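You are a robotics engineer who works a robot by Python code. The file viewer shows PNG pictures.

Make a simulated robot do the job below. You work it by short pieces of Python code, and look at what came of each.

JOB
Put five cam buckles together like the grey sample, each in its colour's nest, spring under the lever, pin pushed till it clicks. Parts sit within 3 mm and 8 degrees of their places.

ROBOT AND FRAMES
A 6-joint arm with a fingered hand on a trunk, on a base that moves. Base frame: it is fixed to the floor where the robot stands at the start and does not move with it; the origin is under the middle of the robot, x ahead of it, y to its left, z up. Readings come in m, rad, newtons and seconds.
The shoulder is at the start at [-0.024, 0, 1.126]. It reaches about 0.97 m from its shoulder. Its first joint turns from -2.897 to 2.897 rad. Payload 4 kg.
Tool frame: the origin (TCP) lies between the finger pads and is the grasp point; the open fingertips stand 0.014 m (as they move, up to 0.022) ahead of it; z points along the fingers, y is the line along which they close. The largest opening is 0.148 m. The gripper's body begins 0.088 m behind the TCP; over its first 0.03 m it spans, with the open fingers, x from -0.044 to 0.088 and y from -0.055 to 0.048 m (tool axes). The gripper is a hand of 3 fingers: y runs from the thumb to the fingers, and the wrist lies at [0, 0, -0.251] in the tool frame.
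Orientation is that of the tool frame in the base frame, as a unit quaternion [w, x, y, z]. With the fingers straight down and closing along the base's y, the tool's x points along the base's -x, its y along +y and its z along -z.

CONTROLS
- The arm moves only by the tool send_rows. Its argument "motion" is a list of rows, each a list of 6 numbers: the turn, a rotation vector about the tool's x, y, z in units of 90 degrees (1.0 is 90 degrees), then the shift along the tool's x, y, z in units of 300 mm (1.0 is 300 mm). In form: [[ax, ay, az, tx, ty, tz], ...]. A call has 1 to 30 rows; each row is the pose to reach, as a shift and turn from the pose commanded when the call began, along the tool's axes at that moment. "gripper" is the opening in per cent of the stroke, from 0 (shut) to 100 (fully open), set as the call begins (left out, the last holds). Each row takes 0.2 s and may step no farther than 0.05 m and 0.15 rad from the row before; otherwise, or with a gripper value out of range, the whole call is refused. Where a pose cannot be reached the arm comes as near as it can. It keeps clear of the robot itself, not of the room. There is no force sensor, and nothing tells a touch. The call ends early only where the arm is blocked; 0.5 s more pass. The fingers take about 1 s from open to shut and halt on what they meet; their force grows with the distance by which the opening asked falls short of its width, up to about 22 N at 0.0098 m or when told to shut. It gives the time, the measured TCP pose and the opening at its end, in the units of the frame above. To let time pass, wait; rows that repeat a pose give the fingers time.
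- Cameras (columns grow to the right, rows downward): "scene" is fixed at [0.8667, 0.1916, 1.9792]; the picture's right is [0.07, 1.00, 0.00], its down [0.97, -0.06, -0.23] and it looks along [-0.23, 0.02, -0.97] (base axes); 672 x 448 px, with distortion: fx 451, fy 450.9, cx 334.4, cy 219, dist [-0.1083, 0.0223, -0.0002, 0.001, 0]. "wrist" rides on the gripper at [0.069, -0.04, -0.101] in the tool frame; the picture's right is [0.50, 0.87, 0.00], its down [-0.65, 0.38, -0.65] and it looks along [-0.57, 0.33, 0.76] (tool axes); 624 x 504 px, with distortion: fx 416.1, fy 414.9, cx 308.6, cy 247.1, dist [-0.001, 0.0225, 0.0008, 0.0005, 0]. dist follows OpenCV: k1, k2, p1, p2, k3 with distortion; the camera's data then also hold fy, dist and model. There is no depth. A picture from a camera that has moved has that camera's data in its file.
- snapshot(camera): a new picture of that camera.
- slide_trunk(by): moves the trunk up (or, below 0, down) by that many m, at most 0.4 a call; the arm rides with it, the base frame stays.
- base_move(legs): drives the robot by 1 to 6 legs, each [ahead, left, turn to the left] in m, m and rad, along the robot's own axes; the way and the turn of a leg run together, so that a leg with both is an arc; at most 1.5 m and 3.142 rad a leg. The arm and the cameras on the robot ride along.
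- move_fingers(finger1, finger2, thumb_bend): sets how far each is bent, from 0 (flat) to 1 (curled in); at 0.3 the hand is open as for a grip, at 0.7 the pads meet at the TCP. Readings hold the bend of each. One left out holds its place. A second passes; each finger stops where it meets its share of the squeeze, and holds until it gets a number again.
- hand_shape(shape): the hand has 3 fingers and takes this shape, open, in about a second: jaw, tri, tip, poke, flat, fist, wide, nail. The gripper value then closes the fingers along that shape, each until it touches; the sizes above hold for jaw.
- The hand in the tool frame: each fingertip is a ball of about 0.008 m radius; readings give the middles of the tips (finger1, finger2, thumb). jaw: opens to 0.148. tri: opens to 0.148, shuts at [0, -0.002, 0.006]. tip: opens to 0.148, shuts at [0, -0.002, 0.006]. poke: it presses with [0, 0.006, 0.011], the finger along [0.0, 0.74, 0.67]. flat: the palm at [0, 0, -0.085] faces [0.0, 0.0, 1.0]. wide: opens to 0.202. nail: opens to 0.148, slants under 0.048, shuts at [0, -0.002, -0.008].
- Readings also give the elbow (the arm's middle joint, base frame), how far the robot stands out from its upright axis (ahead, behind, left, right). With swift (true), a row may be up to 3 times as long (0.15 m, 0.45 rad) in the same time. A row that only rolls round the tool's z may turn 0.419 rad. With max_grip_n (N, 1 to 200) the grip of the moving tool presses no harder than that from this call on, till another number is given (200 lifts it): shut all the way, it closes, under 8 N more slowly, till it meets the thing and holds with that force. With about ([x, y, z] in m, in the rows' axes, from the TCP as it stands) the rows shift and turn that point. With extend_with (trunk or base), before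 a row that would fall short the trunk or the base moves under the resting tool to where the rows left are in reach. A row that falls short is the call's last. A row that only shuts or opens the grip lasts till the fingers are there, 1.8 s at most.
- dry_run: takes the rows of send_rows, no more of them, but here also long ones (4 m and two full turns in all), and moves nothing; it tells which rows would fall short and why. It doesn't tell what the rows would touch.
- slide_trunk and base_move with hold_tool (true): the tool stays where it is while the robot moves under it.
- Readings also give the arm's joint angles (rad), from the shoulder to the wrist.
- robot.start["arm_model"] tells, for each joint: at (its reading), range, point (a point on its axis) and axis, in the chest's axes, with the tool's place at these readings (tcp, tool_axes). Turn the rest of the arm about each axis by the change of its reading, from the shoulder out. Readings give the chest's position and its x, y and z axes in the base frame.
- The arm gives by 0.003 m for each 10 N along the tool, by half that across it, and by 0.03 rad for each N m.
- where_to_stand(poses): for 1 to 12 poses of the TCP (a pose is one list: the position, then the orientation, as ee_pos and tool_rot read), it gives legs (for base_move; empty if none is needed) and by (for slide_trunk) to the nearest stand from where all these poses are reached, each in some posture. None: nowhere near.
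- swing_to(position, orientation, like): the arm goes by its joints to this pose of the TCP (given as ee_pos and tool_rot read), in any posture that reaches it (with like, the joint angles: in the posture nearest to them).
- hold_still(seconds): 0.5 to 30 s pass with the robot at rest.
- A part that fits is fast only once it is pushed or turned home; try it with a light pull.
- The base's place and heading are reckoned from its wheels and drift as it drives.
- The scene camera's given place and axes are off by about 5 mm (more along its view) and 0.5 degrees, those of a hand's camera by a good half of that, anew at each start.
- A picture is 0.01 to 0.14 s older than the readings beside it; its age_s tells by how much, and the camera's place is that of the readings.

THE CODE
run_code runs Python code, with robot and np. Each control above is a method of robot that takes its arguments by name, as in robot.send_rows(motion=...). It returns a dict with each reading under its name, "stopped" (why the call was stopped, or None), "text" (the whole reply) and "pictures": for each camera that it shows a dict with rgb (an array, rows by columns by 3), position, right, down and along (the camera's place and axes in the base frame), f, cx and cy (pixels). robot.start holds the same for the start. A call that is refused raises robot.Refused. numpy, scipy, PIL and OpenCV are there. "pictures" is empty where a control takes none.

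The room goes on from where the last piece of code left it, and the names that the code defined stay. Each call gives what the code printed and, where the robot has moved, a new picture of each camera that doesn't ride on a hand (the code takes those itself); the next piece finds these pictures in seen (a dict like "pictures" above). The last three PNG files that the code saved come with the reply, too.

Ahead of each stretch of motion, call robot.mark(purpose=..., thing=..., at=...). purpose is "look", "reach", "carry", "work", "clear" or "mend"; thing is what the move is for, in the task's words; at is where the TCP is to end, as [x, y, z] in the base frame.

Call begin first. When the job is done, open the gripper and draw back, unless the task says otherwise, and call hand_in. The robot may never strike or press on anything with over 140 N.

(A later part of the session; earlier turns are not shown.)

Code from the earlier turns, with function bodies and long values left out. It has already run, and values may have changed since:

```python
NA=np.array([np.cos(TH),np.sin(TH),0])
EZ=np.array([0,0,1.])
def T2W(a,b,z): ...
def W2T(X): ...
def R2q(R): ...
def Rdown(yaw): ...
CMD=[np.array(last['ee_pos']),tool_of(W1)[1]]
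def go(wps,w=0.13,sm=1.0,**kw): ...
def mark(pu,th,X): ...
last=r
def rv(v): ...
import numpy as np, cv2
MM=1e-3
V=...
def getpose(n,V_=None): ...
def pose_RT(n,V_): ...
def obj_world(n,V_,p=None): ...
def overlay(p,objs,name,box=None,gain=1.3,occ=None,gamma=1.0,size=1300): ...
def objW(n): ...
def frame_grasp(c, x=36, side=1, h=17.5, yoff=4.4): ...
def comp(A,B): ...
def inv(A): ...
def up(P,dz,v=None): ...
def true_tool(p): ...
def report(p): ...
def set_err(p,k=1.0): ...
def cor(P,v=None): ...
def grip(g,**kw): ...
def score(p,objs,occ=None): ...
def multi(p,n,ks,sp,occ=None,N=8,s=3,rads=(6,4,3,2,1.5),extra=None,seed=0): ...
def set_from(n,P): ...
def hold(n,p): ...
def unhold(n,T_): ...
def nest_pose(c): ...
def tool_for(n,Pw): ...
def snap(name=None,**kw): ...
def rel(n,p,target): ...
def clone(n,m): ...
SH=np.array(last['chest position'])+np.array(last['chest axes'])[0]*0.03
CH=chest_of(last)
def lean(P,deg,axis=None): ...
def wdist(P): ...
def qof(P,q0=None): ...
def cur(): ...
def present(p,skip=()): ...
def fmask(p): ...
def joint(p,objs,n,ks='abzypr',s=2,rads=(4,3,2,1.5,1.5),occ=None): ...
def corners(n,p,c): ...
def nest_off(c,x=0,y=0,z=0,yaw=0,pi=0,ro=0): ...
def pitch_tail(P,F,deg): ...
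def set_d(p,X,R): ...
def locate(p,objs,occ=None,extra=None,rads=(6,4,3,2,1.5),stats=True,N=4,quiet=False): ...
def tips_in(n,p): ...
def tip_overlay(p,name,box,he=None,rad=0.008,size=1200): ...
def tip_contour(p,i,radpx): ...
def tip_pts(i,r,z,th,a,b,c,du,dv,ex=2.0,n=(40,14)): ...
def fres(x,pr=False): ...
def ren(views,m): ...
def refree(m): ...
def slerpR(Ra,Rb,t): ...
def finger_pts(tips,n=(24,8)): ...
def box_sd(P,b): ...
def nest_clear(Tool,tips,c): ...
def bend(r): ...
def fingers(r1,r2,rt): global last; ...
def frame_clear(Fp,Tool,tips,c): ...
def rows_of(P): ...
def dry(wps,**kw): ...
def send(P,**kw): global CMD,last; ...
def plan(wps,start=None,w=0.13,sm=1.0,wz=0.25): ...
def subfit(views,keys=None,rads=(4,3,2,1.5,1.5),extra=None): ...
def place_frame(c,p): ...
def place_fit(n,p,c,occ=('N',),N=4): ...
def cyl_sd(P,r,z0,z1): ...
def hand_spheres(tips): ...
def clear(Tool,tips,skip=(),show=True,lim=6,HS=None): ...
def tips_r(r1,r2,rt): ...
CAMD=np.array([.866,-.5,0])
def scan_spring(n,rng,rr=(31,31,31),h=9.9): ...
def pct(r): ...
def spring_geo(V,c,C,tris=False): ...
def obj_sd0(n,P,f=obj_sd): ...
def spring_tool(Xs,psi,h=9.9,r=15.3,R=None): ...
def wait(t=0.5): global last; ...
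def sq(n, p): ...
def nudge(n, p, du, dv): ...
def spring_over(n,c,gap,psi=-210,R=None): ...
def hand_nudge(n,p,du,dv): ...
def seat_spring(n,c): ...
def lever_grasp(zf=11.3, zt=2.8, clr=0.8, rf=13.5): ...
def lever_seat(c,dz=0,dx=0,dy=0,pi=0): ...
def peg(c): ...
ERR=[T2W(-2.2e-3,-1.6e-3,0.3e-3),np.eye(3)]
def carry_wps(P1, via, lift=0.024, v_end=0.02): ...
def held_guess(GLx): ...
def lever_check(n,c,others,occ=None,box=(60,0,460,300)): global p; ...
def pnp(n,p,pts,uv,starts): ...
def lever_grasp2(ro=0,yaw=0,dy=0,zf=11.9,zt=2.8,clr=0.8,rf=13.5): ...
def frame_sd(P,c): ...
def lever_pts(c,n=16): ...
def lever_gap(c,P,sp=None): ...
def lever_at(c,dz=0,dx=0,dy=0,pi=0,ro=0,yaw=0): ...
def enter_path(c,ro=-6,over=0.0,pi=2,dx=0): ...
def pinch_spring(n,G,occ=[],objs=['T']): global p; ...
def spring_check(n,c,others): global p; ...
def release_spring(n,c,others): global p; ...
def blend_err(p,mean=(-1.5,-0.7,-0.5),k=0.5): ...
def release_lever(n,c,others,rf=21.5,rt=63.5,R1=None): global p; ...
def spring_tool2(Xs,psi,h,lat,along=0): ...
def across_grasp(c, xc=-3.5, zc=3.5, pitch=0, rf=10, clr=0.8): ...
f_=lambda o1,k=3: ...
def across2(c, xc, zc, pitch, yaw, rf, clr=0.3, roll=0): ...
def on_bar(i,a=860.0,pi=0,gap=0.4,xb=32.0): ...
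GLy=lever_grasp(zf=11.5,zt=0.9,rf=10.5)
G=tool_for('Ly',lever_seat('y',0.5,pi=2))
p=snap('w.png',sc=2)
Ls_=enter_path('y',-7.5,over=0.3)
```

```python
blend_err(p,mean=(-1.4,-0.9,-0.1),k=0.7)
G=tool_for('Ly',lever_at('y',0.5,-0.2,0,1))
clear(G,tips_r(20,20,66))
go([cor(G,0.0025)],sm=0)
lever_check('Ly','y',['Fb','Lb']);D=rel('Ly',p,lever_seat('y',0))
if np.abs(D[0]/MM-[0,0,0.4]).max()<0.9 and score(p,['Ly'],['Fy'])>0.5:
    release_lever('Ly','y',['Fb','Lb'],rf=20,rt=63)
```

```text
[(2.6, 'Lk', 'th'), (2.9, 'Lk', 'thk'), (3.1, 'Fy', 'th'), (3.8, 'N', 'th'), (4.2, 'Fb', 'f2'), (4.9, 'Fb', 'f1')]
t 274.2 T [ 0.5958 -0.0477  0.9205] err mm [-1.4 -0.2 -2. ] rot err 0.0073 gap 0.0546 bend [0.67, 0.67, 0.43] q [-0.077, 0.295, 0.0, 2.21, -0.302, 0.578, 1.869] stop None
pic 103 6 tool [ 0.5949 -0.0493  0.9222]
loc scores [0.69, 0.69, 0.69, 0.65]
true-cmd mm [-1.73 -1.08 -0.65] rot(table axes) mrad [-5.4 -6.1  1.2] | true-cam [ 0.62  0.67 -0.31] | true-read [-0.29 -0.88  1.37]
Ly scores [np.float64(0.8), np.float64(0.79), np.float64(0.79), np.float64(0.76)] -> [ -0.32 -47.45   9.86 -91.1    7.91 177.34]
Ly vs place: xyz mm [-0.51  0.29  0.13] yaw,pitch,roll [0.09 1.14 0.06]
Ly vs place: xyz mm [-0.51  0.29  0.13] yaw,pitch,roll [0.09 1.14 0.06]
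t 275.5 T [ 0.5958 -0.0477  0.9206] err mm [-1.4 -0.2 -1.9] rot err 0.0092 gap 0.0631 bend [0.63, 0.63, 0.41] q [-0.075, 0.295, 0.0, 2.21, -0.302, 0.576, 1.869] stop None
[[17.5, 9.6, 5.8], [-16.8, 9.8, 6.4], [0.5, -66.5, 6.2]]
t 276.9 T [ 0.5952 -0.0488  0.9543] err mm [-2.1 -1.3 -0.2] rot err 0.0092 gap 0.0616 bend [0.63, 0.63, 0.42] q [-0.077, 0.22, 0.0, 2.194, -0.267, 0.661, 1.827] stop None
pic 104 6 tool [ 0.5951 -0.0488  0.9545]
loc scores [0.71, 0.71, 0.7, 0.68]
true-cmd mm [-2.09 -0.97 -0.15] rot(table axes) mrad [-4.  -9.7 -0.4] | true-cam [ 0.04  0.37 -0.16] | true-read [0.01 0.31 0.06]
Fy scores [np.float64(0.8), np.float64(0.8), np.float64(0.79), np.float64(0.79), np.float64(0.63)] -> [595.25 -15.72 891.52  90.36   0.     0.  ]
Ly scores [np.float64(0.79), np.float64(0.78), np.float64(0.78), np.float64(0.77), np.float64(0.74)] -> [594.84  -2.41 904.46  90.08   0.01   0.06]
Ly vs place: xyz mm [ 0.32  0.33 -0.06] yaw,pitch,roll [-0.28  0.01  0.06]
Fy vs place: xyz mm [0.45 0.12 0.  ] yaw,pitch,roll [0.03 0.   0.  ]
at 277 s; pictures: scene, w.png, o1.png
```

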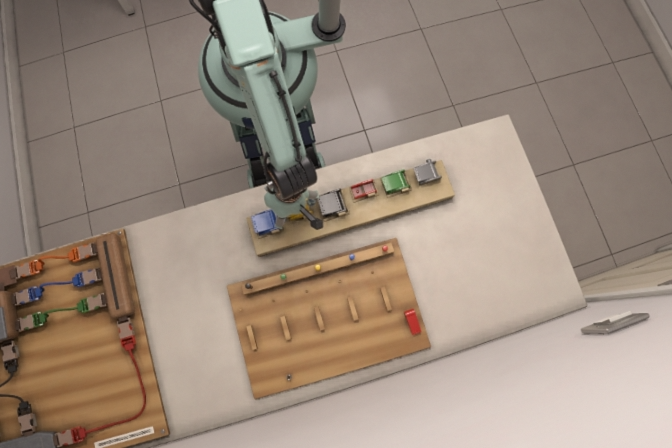

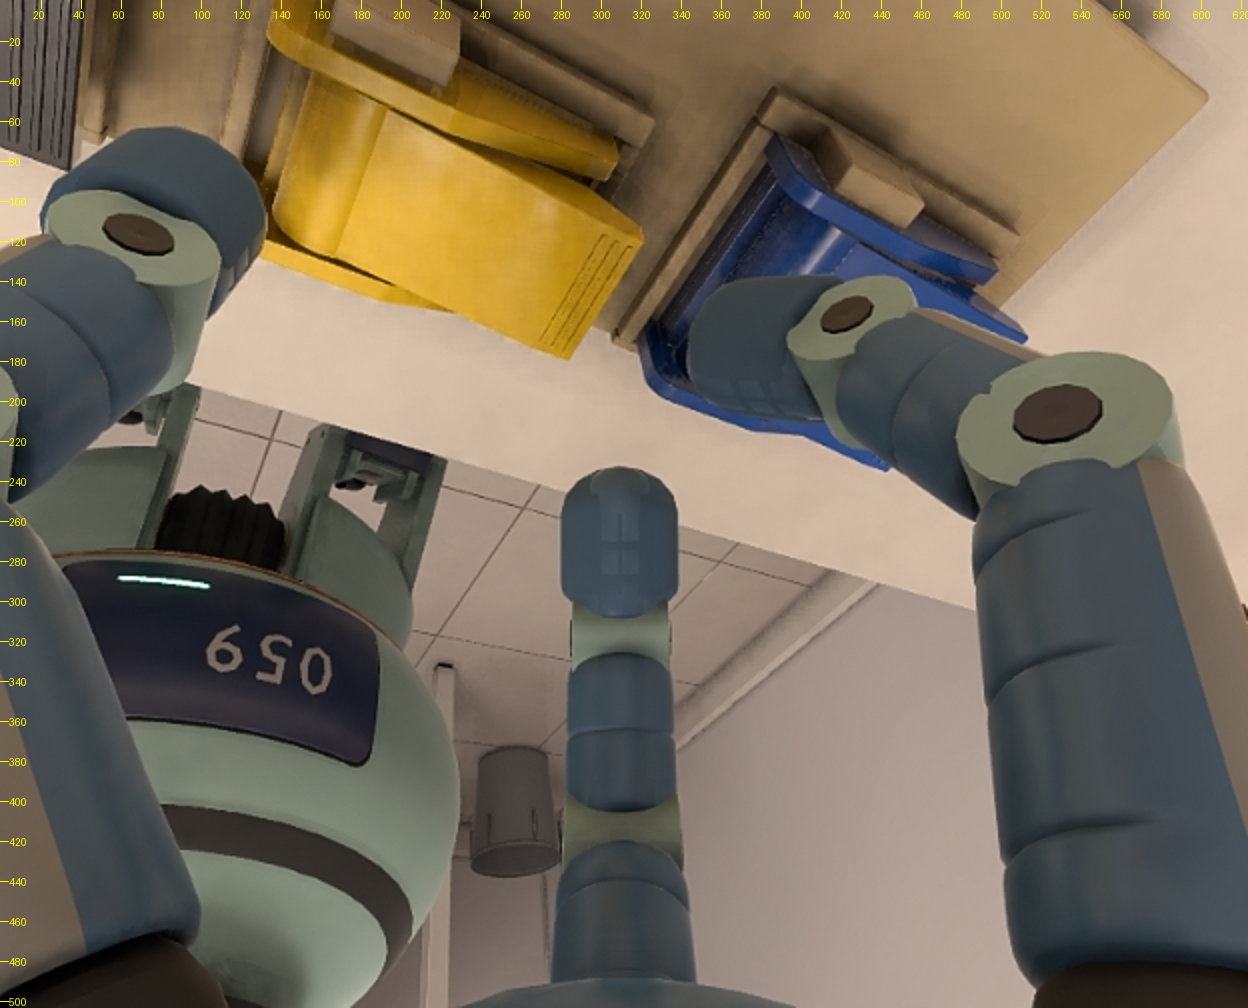

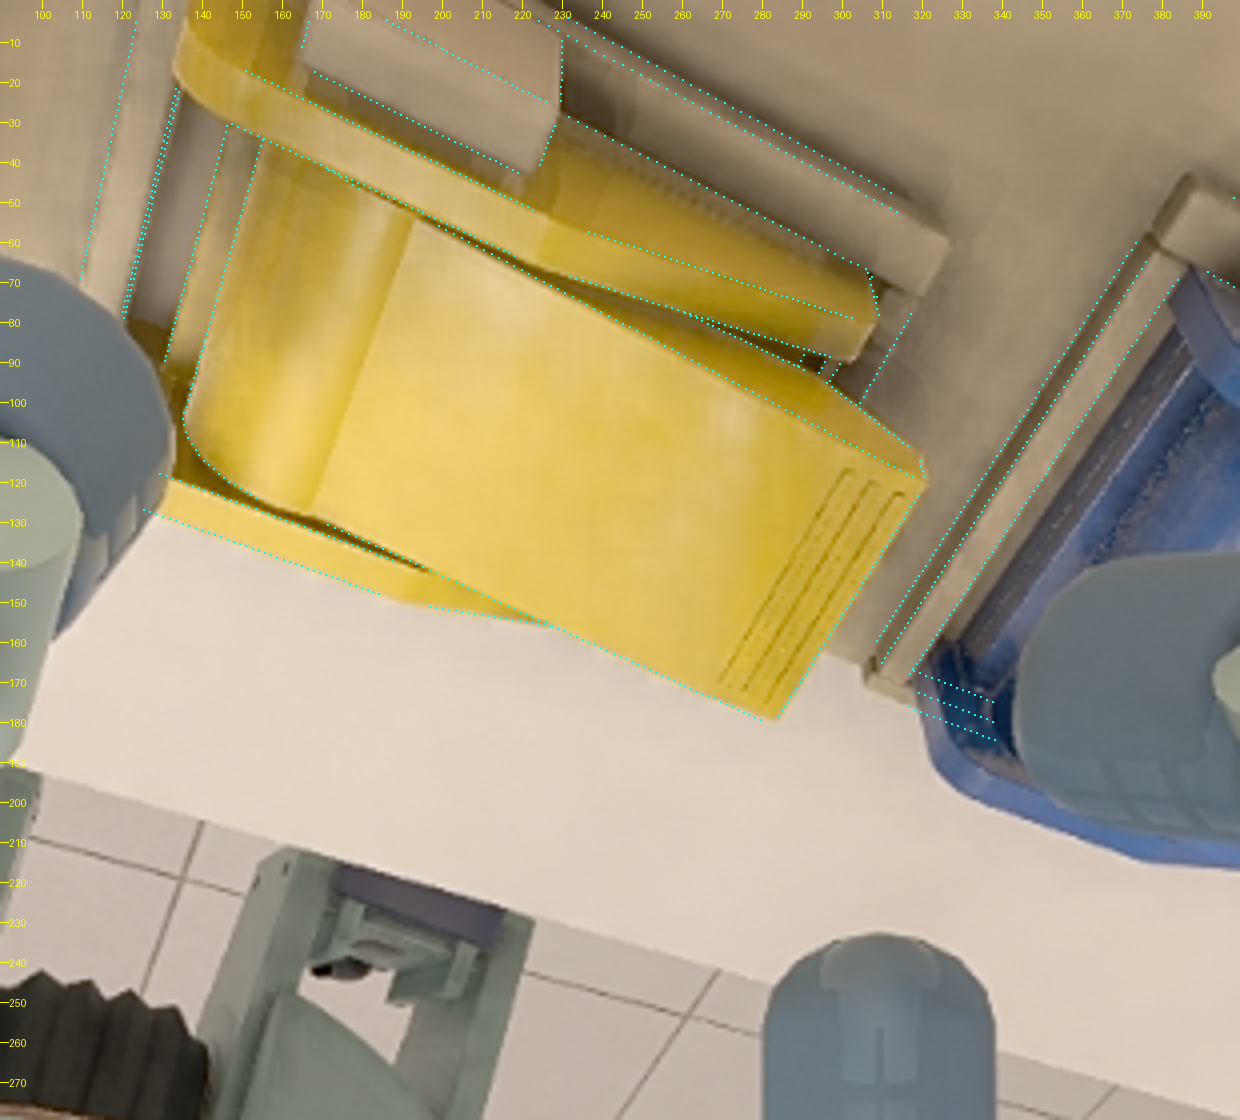

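```python
print(SH,CH if False else '')
Xs=objW('S5')[0];print(getpose('S5'))
def spring_lean(Xs,psi,deg,h=10.9,lat=6.8):
    R=Rdown(psi);ax=R@np.cross(EZ,CAMD);Q=rv(ax*np.radians(deg))
    if (Q@R[:,2])@(R@CAMD)>0: Q=Q.T
    R=Q@R;return Xs+EZ*h*MM-R@(CAMD*lat+[0,0,6])*MM,R
for psi in (-30,-40,-50):
  for deg in (8,10,12,14):
    T_=spring_lean(Xs,psi,deg);print(psi,deg,wdist(T_),qof(T_),f_(clear(T_,tips_r(19,22,19),('S5',),False),4),wdist(up(T_,0.026)))
T_=spring_lean(Xs,-40,0)
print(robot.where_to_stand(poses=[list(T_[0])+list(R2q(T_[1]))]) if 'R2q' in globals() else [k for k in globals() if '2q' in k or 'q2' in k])
```

```text
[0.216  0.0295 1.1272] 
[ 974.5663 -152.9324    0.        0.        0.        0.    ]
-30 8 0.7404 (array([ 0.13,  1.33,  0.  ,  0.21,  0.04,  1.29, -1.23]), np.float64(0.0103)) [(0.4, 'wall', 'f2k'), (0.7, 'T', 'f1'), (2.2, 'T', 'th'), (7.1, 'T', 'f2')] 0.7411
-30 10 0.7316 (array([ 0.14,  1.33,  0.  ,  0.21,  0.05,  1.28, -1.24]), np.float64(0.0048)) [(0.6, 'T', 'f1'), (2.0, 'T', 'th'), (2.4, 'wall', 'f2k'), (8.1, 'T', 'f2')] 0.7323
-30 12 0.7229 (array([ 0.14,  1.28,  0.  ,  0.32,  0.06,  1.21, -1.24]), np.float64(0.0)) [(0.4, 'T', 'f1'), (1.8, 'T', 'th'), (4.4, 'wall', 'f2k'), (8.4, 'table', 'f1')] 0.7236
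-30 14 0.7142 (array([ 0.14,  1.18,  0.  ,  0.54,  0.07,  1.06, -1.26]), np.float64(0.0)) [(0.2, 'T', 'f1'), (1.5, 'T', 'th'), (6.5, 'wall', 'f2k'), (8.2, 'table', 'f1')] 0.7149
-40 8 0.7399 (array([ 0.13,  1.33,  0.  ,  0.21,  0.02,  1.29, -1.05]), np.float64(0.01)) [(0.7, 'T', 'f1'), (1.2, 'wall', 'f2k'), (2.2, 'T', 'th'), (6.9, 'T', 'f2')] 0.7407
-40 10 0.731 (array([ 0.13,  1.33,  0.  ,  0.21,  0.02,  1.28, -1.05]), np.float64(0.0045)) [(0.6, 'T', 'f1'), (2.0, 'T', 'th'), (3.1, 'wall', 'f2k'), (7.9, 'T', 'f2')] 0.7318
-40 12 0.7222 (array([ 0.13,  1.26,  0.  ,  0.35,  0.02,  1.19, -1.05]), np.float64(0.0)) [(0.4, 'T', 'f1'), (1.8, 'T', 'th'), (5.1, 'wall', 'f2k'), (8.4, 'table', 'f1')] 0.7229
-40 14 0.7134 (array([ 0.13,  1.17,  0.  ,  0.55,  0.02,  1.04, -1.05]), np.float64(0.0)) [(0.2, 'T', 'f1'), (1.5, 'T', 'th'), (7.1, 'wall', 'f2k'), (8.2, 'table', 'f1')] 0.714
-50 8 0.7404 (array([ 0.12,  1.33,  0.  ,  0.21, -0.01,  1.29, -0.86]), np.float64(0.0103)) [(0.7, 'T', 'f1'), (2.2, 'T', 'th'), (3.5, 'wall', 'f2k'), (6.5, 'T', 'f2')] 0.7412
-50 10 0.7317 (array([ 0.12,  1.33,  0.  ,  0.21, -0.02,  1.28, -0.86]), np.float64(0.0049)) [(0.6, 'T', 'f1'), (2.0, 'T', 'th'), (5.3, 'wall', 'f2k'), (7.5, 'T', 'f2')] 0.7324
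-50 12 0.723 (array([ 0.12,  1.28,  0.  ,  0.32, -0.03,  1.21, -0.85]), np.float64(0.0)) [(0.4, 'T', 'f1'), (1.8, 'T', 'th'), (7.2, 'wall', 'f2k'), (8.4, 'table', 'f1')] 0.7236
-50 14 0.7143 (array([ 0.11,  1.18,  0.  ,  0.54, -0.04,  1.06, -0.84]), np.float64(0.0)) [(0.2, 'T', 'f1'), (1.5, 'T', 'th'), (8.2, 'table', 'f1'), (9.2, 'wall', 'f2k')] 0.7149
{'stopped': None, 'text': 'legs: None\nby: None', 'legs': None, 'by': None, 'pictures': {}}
at 277 s; pictures: scene
```

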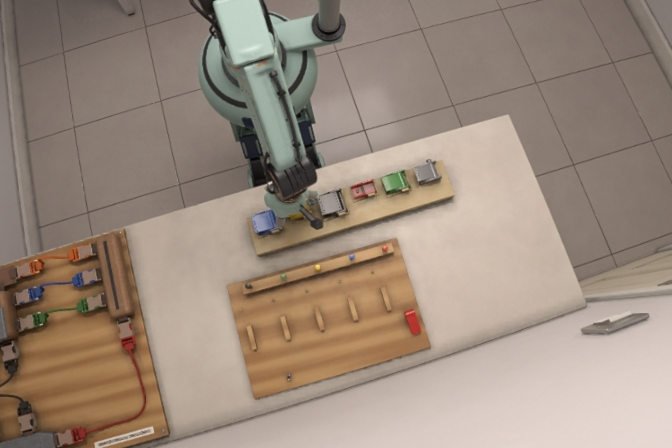

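```python
ERR[0],ERR[1]=[T2W(-1.3e-3,-2.8e-3,0.9e-3),np.eye(3)]
psi=-42
G=spring_lean(objW('S5')[0],psi,14.5)
mark('reach','spring',G[0])
R0=CMD[1]
W_=[(T2W(0.69,-0.06,0.968),slerpR(R0,G[1],0.3)),(T2W(0.80,-0.095,0.966),slerpR(R0,G[1],0.62)),(T2W(0.92,-0.135,0.94),slerpR(R0,G[1],0.97)),cor((G[0]+EZ*0.025-NA*0.005,G[1]),0.02)]
dry(W_,w=0.14)
P=plan(W_,w=0.14);print([round(clear((X+ERR[0],R),tips_r(19,19,19),(),False)[0][0]) for X,R in P],max(wdist(q) for q in P))
send(P,gripper=pct(19),max_grip_n=30)
fingers(19,24,19)
p=snap('w.png',sc=2)
locate(p,['T'])
overlay(p,['T','S5'],'o1.png',box=(200,60,440,260))
```

```text
22 every row is in reach
[23, 24, 28, 37, 47, 50, 41, 36, 33, 26, 26, 34, 47, 59, 54, 50, 47, 46, 39, 30, 19, 14] 0.7076
t 281.7 T [ 0.975  -0.1519  0.9111] err mm [-0.8 -0.7 -0.8] rot err 0.0034 gap 0.022 bend [0.64, 0.65, 0.64] q [0.126, 1.091, 0.0, 0.649, 0.007, 1.018, -1.005] stop None
t 282.5 T [ 0.9752 -0.1518  0.9113] err mm [-0.6 -0.6 -0.6] rot err 0.0031 gap 0.0174 bend [0.64, 0.61, 0.64] q [0.124, 1.089, 0.0, 0.653, 0.007, 1.016, -1.004] stop None
[[15.6, 8.8, 5.9], [-20.8, 12.2, 6.5], [0.3, -19.6, 5.3]]
pic 105 6 tool [ 0.9734 -0.1525  0.9118]
105:T n36 in0.72 r0.25;
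d105 0=1.27(0.72) 1=-0.57(0.47) 2=0.98(0.60) 3=-0.27(1.91) 4=-0.37(1.92) 5=-0.91(1.71)
loc scores [0.52, 0.52, 0.52, 0.52]
true-cmd mm [-1.34 -2.17  0.9 ] rot(table axes) mrad [-0.4  1.2 -1.9] | true-cam [ 1.1  -0.85  0.98] | true-read [-0.74 -1.56  1.46]
at 283 s; pictures: scene, w.png, o1.png
```

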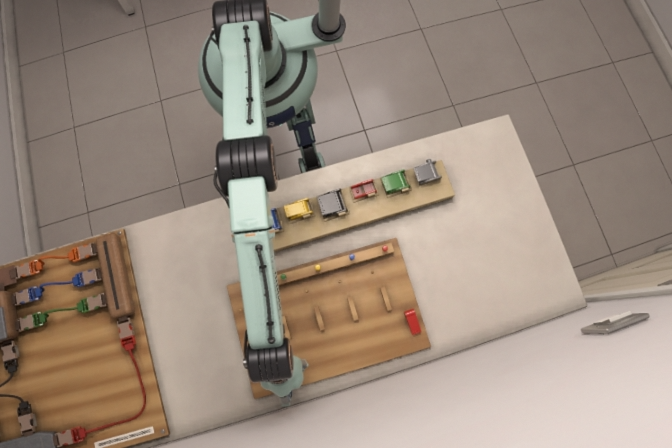

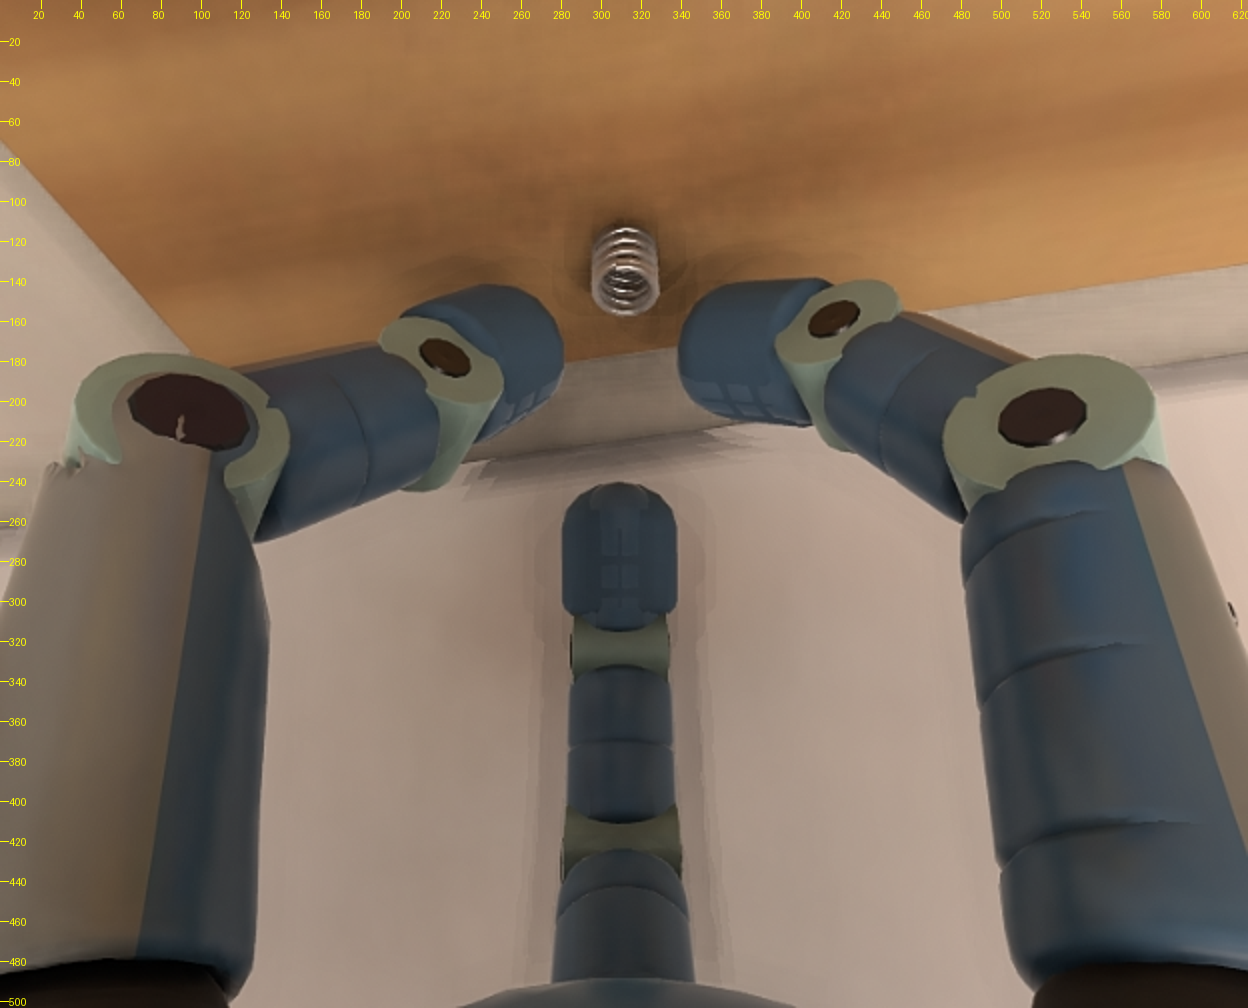

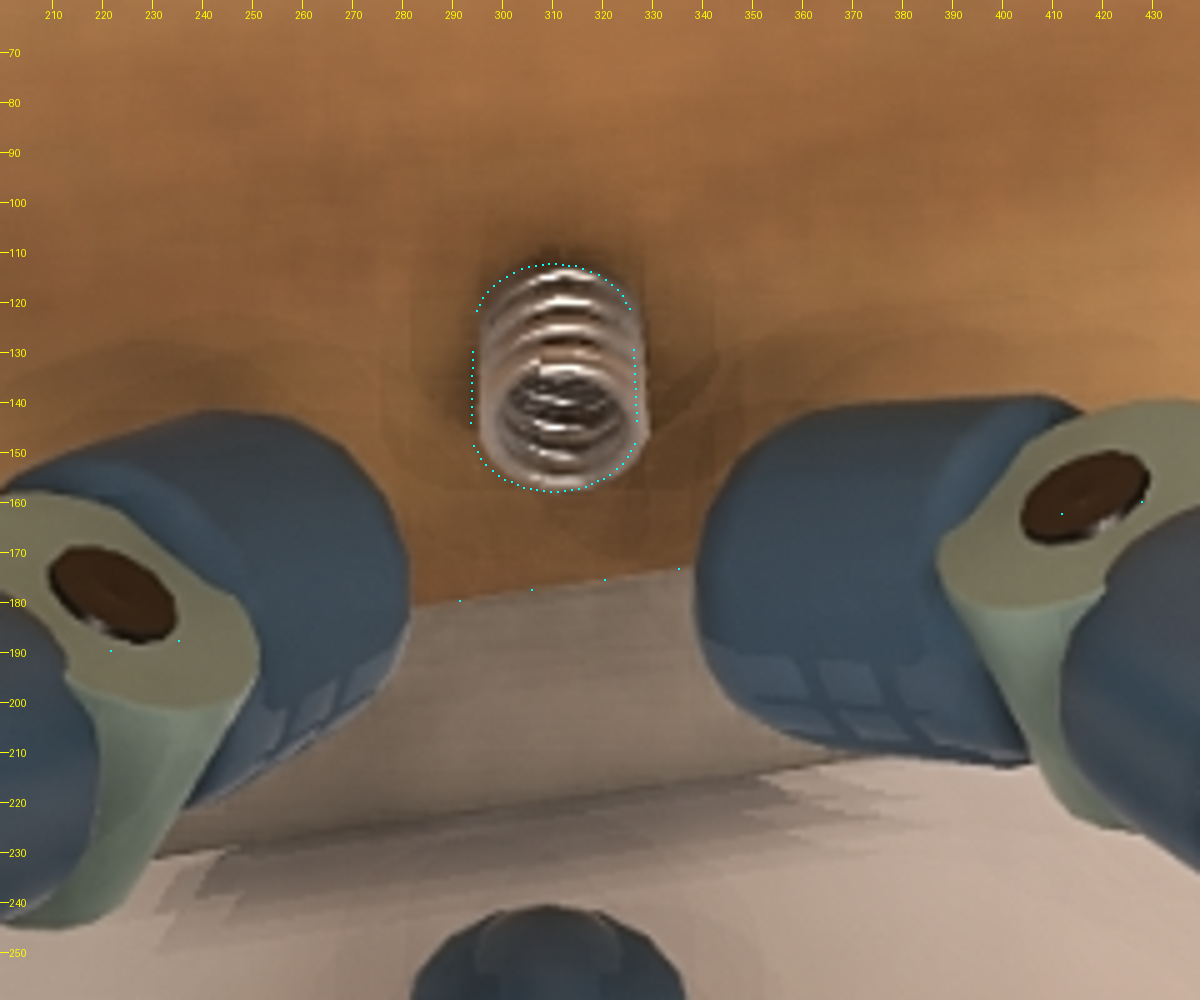

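```python
nudge('S5',p,1.5,-0.2)
set_err(p)
G=spring_lean(objW('S5')[0],psi,14.5,h=10.6,lat=6.6);print(wdist(cor(G)));clear(G,np.array(last['fingertips']),('S5',))
go([cor((G[0]+EZ*0.008-NA*0.001,G[1]),0.009),cor(G,0.004)],sm=0,max_grip_n=5)
fingers(11.8,None,11.8)
p=snap('w.png',sc=2)
locate(p,['T'],stats=False)
overlay(p,['T','S5'],'o1.png',box=(250,130,380,260),gamma=0.7)
```

```text
0.7116
[(-0.0, 'T', 'f1'), (1.7, 'T', 'th')]
t 283.7 T [ 0.9797 -0.1535  0.8871] err mm [-1.  -2.3  0.6] rot err 0.0049 gap 0.0173 bend [0.64, 0.61, 0.64] q [0.124, 1.148, 0.0, 0.6, 0.005, 1.007, -1.002] stop None
t 284.9 T [ 0.9795 -0.1533  0.8872] err mm [-1.2 -2.1  0.7] rot err 0.0049 gap 0.0098 bend [0.66, 0.61, 0.67] q [0.124, 1.148, 0.0, 0.6, 0.005, 1.007, -1.002] stop None
[[12.3, 7.9, 7.4], [-20.8, 12.2, 6.5], [0.2, -13.9, 5.9]]
pic 106 6 tool [ 0.9788 -0.1522  0.8874]
loc scores [0.54, 0.54, 0.54, 0.54]
true-cmd mm [-1.53 -2.22  1.56] rot(table axes) mrad [-0.8  0.8 -3.7] | true-cam [ 0.4  -1.27  0.69] | true-read [-0.32 -0.11  0.88]
at 285 s; pictures: scene, w.png, o1.png
```

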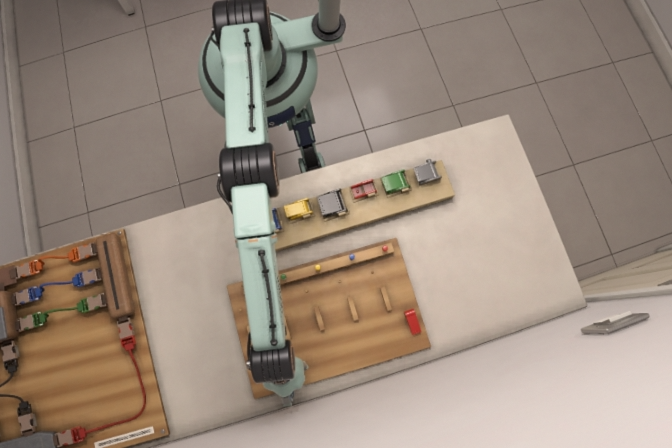

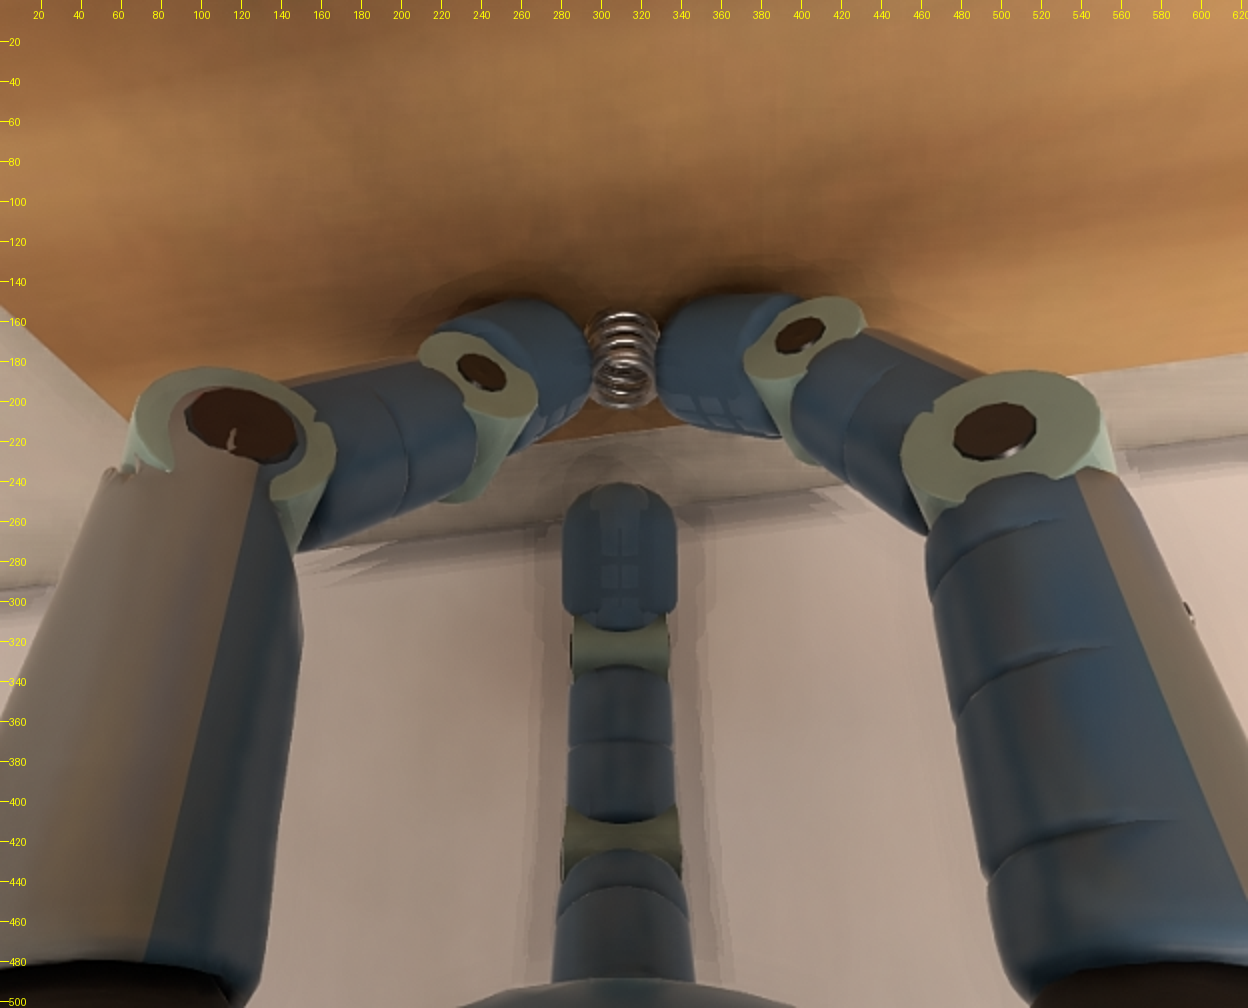

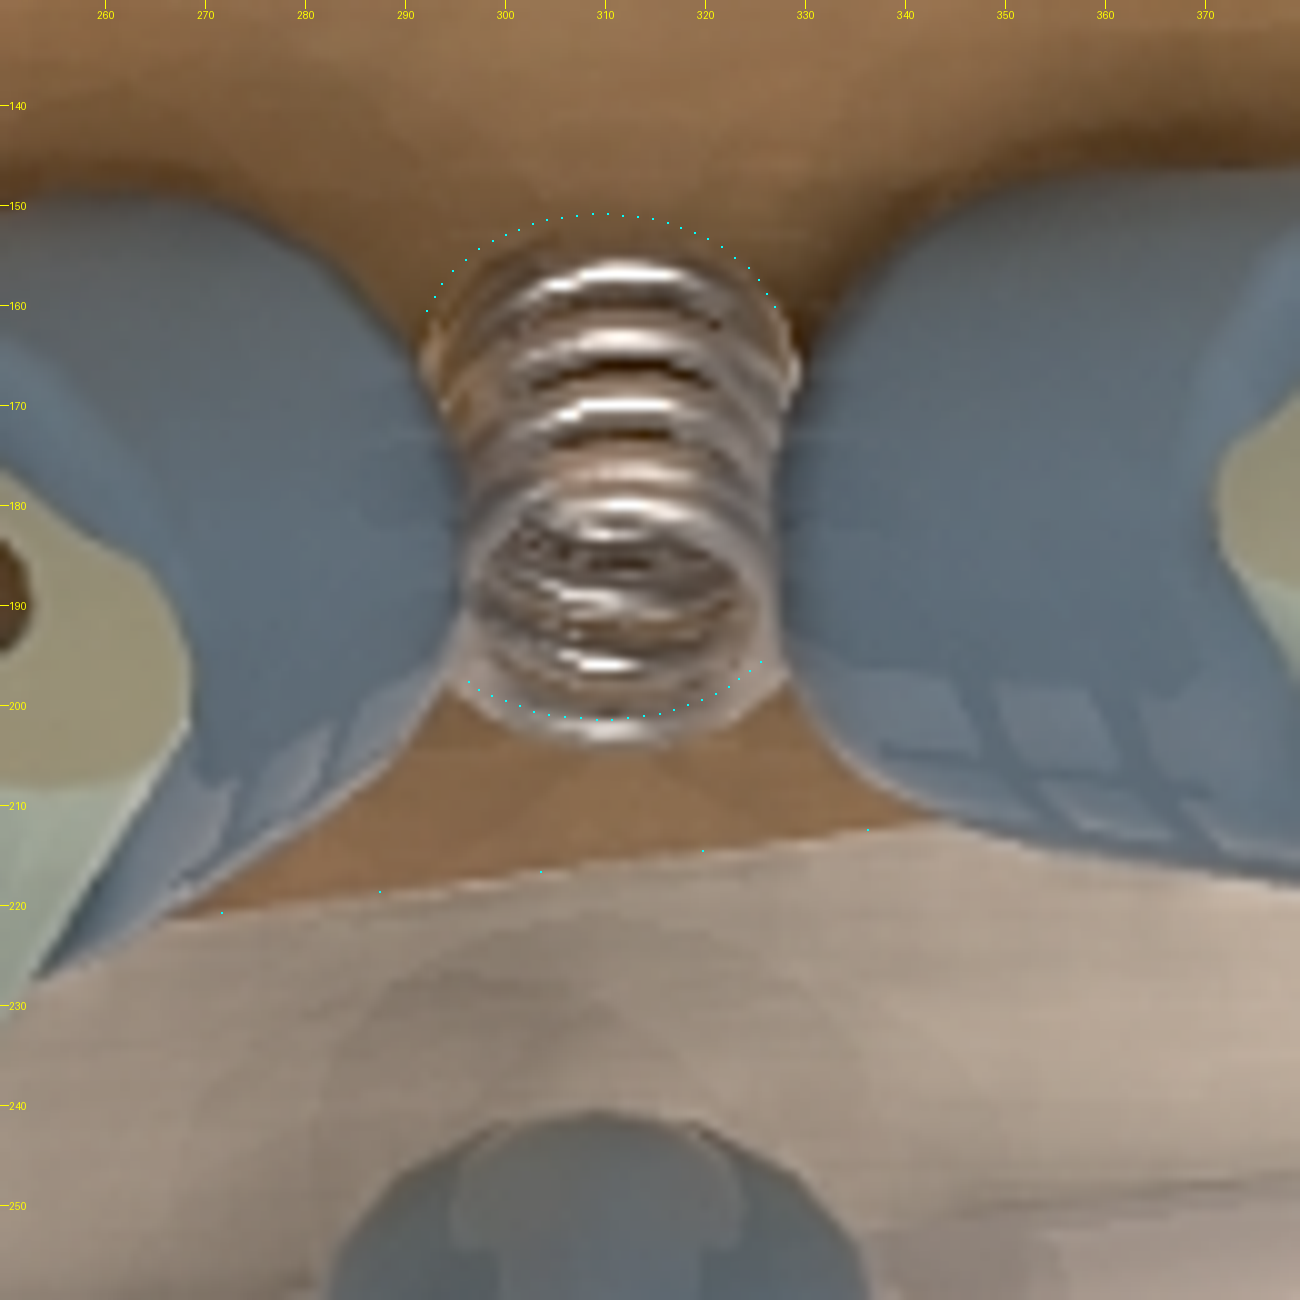

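```python
nudge('S5',p,0.8,2.3)
hold('S5',p);print(getpose('S5').round(2))
mark('carry','spring',spring_over('S5','r',3)[0])
go([(CMD[0]+EZ*0.022-NA*0.006,CMD[1],0.007)],sm=0)
p=snap('w.png',sc=2)
tp=np.array(last['fingertips']);print((tp/MM).round(1))
overlay(p,['S5'],'o1.png',box=(250,130,380,260),gamma=0.7)
def Rlean(psi,deg): return spring_lean(np.zeros(3),psi,deg)[1] if deg else Rdown(psi)
for ps in (-210,-205):
  for deg in (0,4,8):
    T_=spring_over('S5','r',3.2,R=Rlean(ps,deg));print(ps,deg,f_(clear(T_,tp,(),False),4),f_(clear(T_,tips_r(18,24,17),(),False),4))
```

```text
[   7.33   -3.83   17.2   137.51  -14.19 -176.87]
t 286.2 T [ 0.9731 -0.1526  0.9072] err mm [-1.6 -1.4 -1.3] rot err 0.0047 gap 0.0094 bend [0.67, 0.61, 0.67] q [0.126, 1.084, 0.0, 0.67, 0.007, 1.0, -1.005] stop None
pic 107 6 tool [ 0.9734 -0.1535  0.9085]
[[ 12.5   7.3   5.3]
 [-20.8  12.2   6.5]
 [  0.2 -13.9   5.9]]
-210 0 [(0.3, 'Fr', 'th'), (3.4, 'Fr', 'f1'), (4.4, 'N', 'f1'), (4.9, 'N', 'th')] [(-1.0, 'Fr', 'th'), (2.2, 'Fr', 'f1'), (3.6, 'N', 'th'), (4.0, 'N', 'f1')]
-210 4 [(-0.7, 'Fr', 'th'), (2.7, 'Fr', 'f1'), (3.7, 'N', 'th'), (4.0, 'Fr', 'thk')] [(-1.9, 'Fr', 'th'), (1.9, 'Fr', 'f1'), (2.4, 'N', 'th'), (3.6, 'Fr', 'thk')]
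-210 8 [(-1.7, 'Fr', 'th'), (2.2, 'Fr', 'f1'), (2.3, 'N', 'th'), (2.8, 'Fr', 'thk')] [(-1.9, 'Fr', 'th'), (1.4, 'N', 'th'), (1.7, 'Fr', 'f1'), (2.5, 'Fr', 'thk')]
-205 0 [(1.3, 'Fr', 'th'), (2.4, 'Fr', 'f1'), (4.4, 'N', 'f1'), (6.3, 'Fr', 'thk')] [(0.4, 'Fr', 'th'), (1.2, 'Fr', 'f1'), (3.9, 'N', 'f1'), (5.4, 'N', 'th')]
-205 4 [(0.1, 'Fr', 'th'), (1.7, 'Fr', 'f1'), (4.3, 'N', 'f1'), (4.9, 'Fr', 'thk')] [(-0.7, 'Fr', 'th'), (0.6, 'Fr', 'f1'), (3.7, 'N', 'f1'), (3.9, 'N', 'th')]
-205 8 [(-0.9, 'Fr', 'th'), (1.2, 'Fr', 'f1'), (3.5, 'Fr', 'thk'), (3.8, 'N', 'th')] [(-1.8, 'Fr', 'th'), (0.6, 'Fr', 'f1'), (2.5, 'N', 'th'), (3.1, 'Fr', 'thk')]
at 286 s; pictures: scene, w.png, o1.png
```

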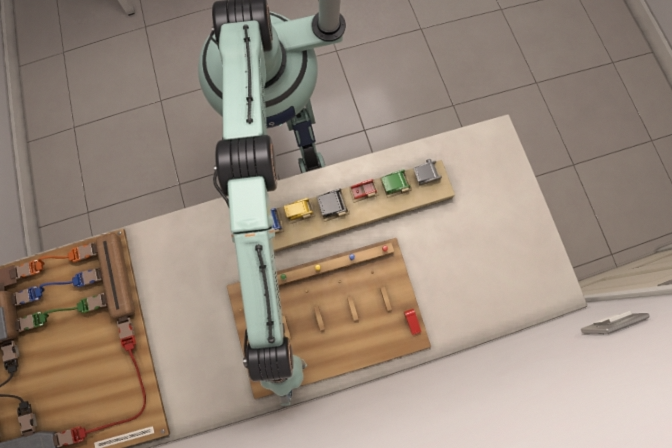

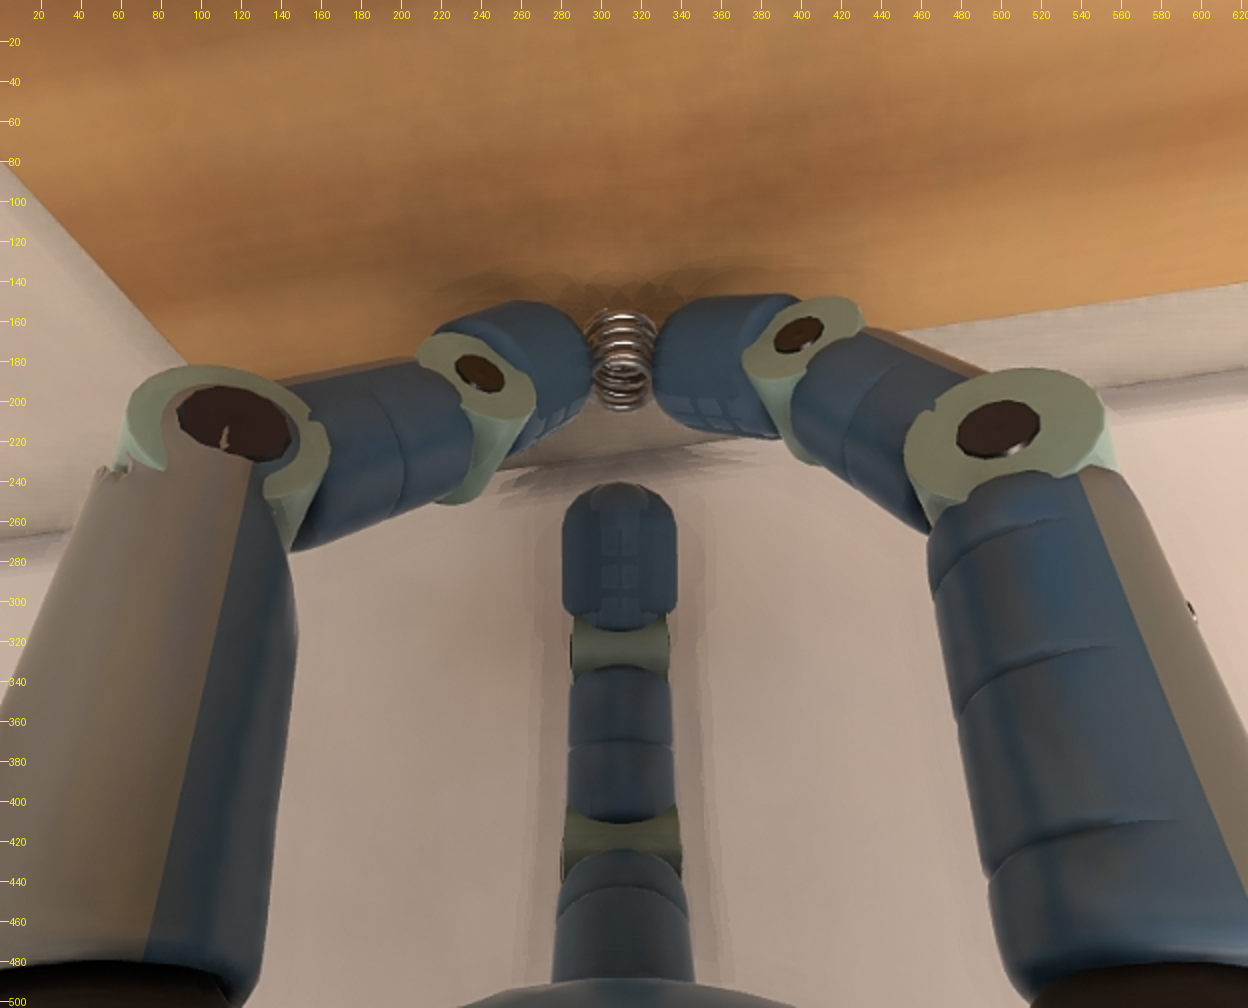

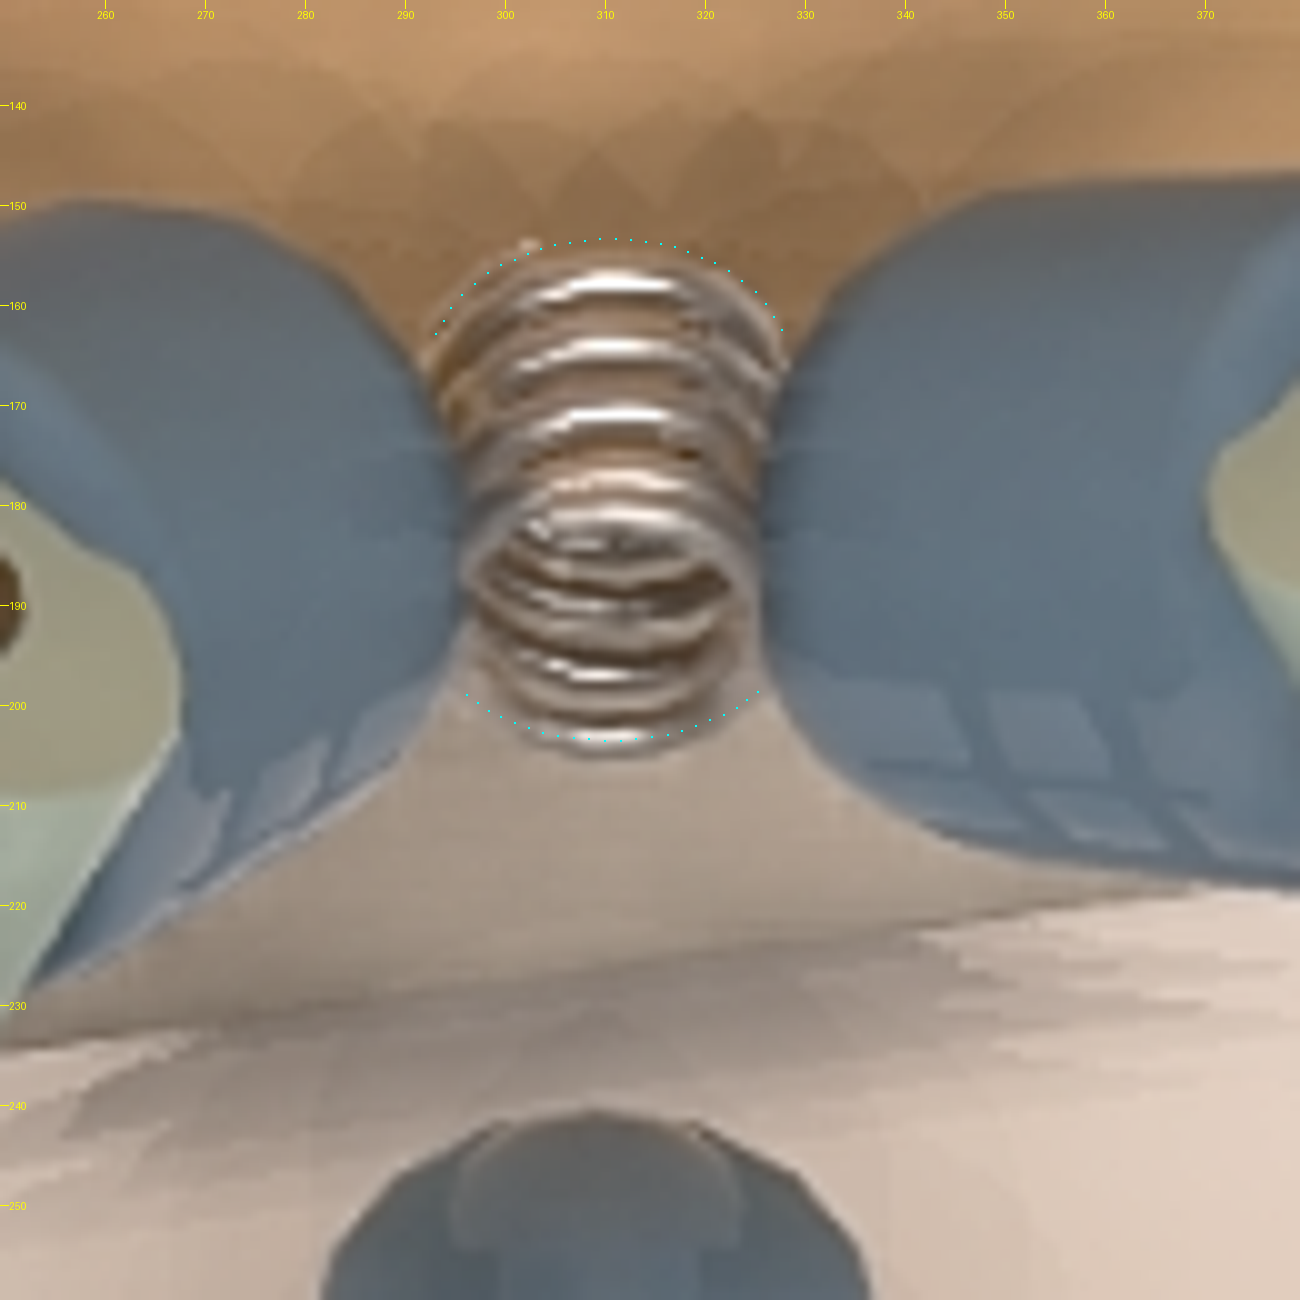

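```python
import inspect
ERR[0]=T2W(-1.6e-3,-0.7e-3,-0.5e-3);ERR[1]=np.eye(3)
print(getpose('S5'), last['fingertips'])
P1=cor(spring_over('S5','r',11,R=Rlean(-205,2)))
X0,R0=CMD
wps=[(T2W(0.945,-0.135,0.945),slerpR(R0,P1[1],0.05),0.02),(T2W(0.84,-0.04,0.975),slerpR(R0,P1[1],0.4)),(T2W(0.70,0.09,0.972),slerpR(R0,P1[1],0.85)),(P1[0]+EZ*0.025,P1[1]),(P1[0],P1[1],0.015)]
PP=plan(wps,w=0.14)
tips=np.array(last['fingertips'])
for P in PP[::2]: 
    print(W2T(P[0]).round(3),wdist(P),end=' ');clear(P,tips,lim=10)
dry(wps,w=0.14)
```

```text
[   7.3287   -3.8291   17.202   137.5089  -14.1949 -176.8747] [[0.0125, 0.0073, 0.0053], [-0.0208, 0.0122, 0.0065], [0.0002, -0.0139, 0.0059]]
[ 0.971 -0.149  0.912] 0.7029 (15.3, 'wall', 'f2k')
[ 0.951 -0.138  0.936] 0.6834 (36.8, 'wall', 'f2k')
[ 0.924 -0.116  0.951] 0.6583 (56.2, 'T', 'th')
[ 0.895 -0.09   0.959] 0.6348 (66.5, 'T', 'f1')
[ 0.866 -0.064  0.968] 0.6148 (70.6, 'T', 'th')
[ 0.837 -0.037  0.974] 0.597 (75.7, 'Py', 'th')
[ 0.807 -0.009  0.974] 0.5791 (55.3, 'Py', 'th')
[0.777 0.019 0.974] 0.5617 (41.7, 'Pb', 'th')
[0.747 0.047 0.973] 0.5439 (26.3, 'Pb', 'th')
[0.717 0.075 0.972] 0.5251 (27.8, 'Pb', 'f1')
[0.668 0.103 0.965] 0.4863 (37.1, 'Fk', 'f2')
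[0.602 0.13  0.95 ] 0.4298 (21.3, 'Fr', 'th')
[0.587 0.137 0.928] 0.4137 [(3.7, 'Fr', 'th'), (9.1, 'N', 'th'), (9.4, 'Fr', 'f1')]
26 every row is in reach
at 286 s; pictures: scene
```

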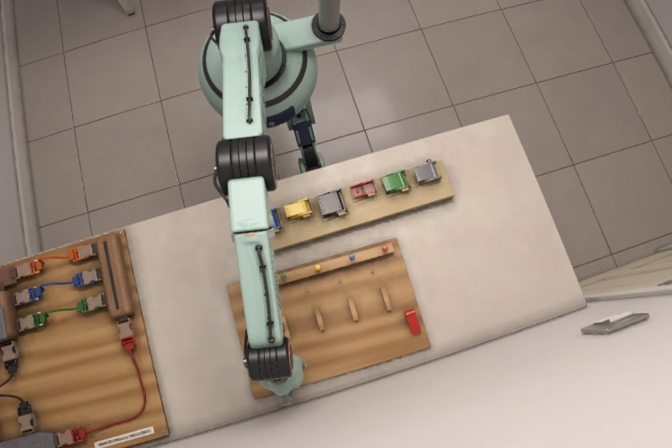

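```python
for psi in (-180,-195,-205,-215,-230):
  for ln in (-5,0,3,8):
    for gap in (3,):
        P=spring_over('S5','r',gap,R=Rlean(psi,ln))
        o=clear(P,tips,show=False)
        t,Rs=pose_RT('S5',V)
        print(psi,ln,gap,[(round(a,1),b,c) for a,b,c in o[:3]],'tilt',np.degrees(np.arccos((P[1]@Rs)[2,2])).round(1))
print(peg('r'),W2T(peg('r')))
```

```text
-180 -5 3 [(-2.0, 'Fr', 'th'), (-1.9, 'Fr', 'f1'), (4.2, 'N', 'f1')] tilt 9.5
-180 0 3 [(-1.9, 'Fr', 'f1'), (-1.9, 'Fr', 'th'), (4.2, 'Fr', 'thk')] tilt 14.5
-180 3 3 [(-1.8, 'Fr', 'f1'), (-1.7, 'Fr', 'th'), (4.3, 'N', 'f1')] tilt 11.5
-180 8 3 [(-2.0, 'Fr', 'th'), (-1.8, 'Fr', 'f1'), (4.1, 'N', 'f1')] tilt 6.5
-195 -5 3 [(-0.1, 'Fr', 'f1'), (0.7, 'Fr', 'th'), (4.1, 'N', 'f1')] tilt 9.5
-195 0 3 [(-0.3, 'Fr', 'th'), (0.6, 'Fr', 'f1'), (4.2, 'N', 'f1')] tilt 14.5
-195 3 3 [(0.2, 'Fr', 'f1'), (0.3, 'Fr', 'th'), (4.2, 'N', 'f1')] tilt 11.5
-195 8 3 [(-0.4, 'Fr', 'f1'), (1.1, 'Fr', 'th'), (4.1, 'N', 'f1')] tilt 6.5
-205 -5 3 [(-0.1, 'Fr', 'th'), (1.6, 'Fr', 'f1'), (4.1, 'N', 'f1')] tilt 9.5
-205 0 3 [(1.3, 'Fr', 'th'), (2.3, 'Fr', 'f1'), (4.2, 'N', 'f1')] tilt 14.5
-205 3 3 [(0.4, 'Fr', 'th'), (1.9, 'Fr', 'f1'), (4.2, 'N', 'f1')] tilt 11.5
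-205 8 3 [(-1.0, 'Fr', 'th'), (1.2, 'Fr', 'f1'), (3.3, 'Fr', 'thk')] tilt 6.5
-215 -5 3 [(-1.8, 'Fr', 'th'), (2.4, 'N', 'th'), (2.9, 'Fr', 'thk')] tilt 9.5
-215 0 3 [(-1.3, 'Fr', 'th'), (3.2, 'Fr', 'f1'), (3.5, 'N', 'th')] tilt 14.5
-215 3 3 [(-1.9, 'Fr', 'th'), (2.8, 'N', 'th'), (3.4, 'Fr', 'thk')] tilt 11.5
-215 8 3 [(-2.0, 'Fr', 'th'), (1.5, 'N', 'th'), (2.2, 'Fr', 'thk')] tilt 6.5
-230 -5 3 [(-1.9, 'Fr', 'th'), (0.4, 'N', 'th'), (0.7, 'Fr', 'f1')] tilt 9.5
-230 0 3 [(-1.9, 'Fr', 'th'), (0.2, 'Fr', 'f1'), (1.5, 'N', 'th')] tilt 14.5
-230 3 3 [(-1.8, 'Fr', 'th'), (0.5, 'Fr', 'f1'), (0.8, 'N', 'th')] tilt 11.5
-230 8 3 [(-1.9, 'Fr', 'th'), (-0.2, 'N', 'th'), (1.1, 'Fr', 'f1')] tilt 6.5
[0.5446 0.2707 0.8947] [0.5926 0.1366 0.8947]
at 286 s; pictures: none, as the robot has not moved
```

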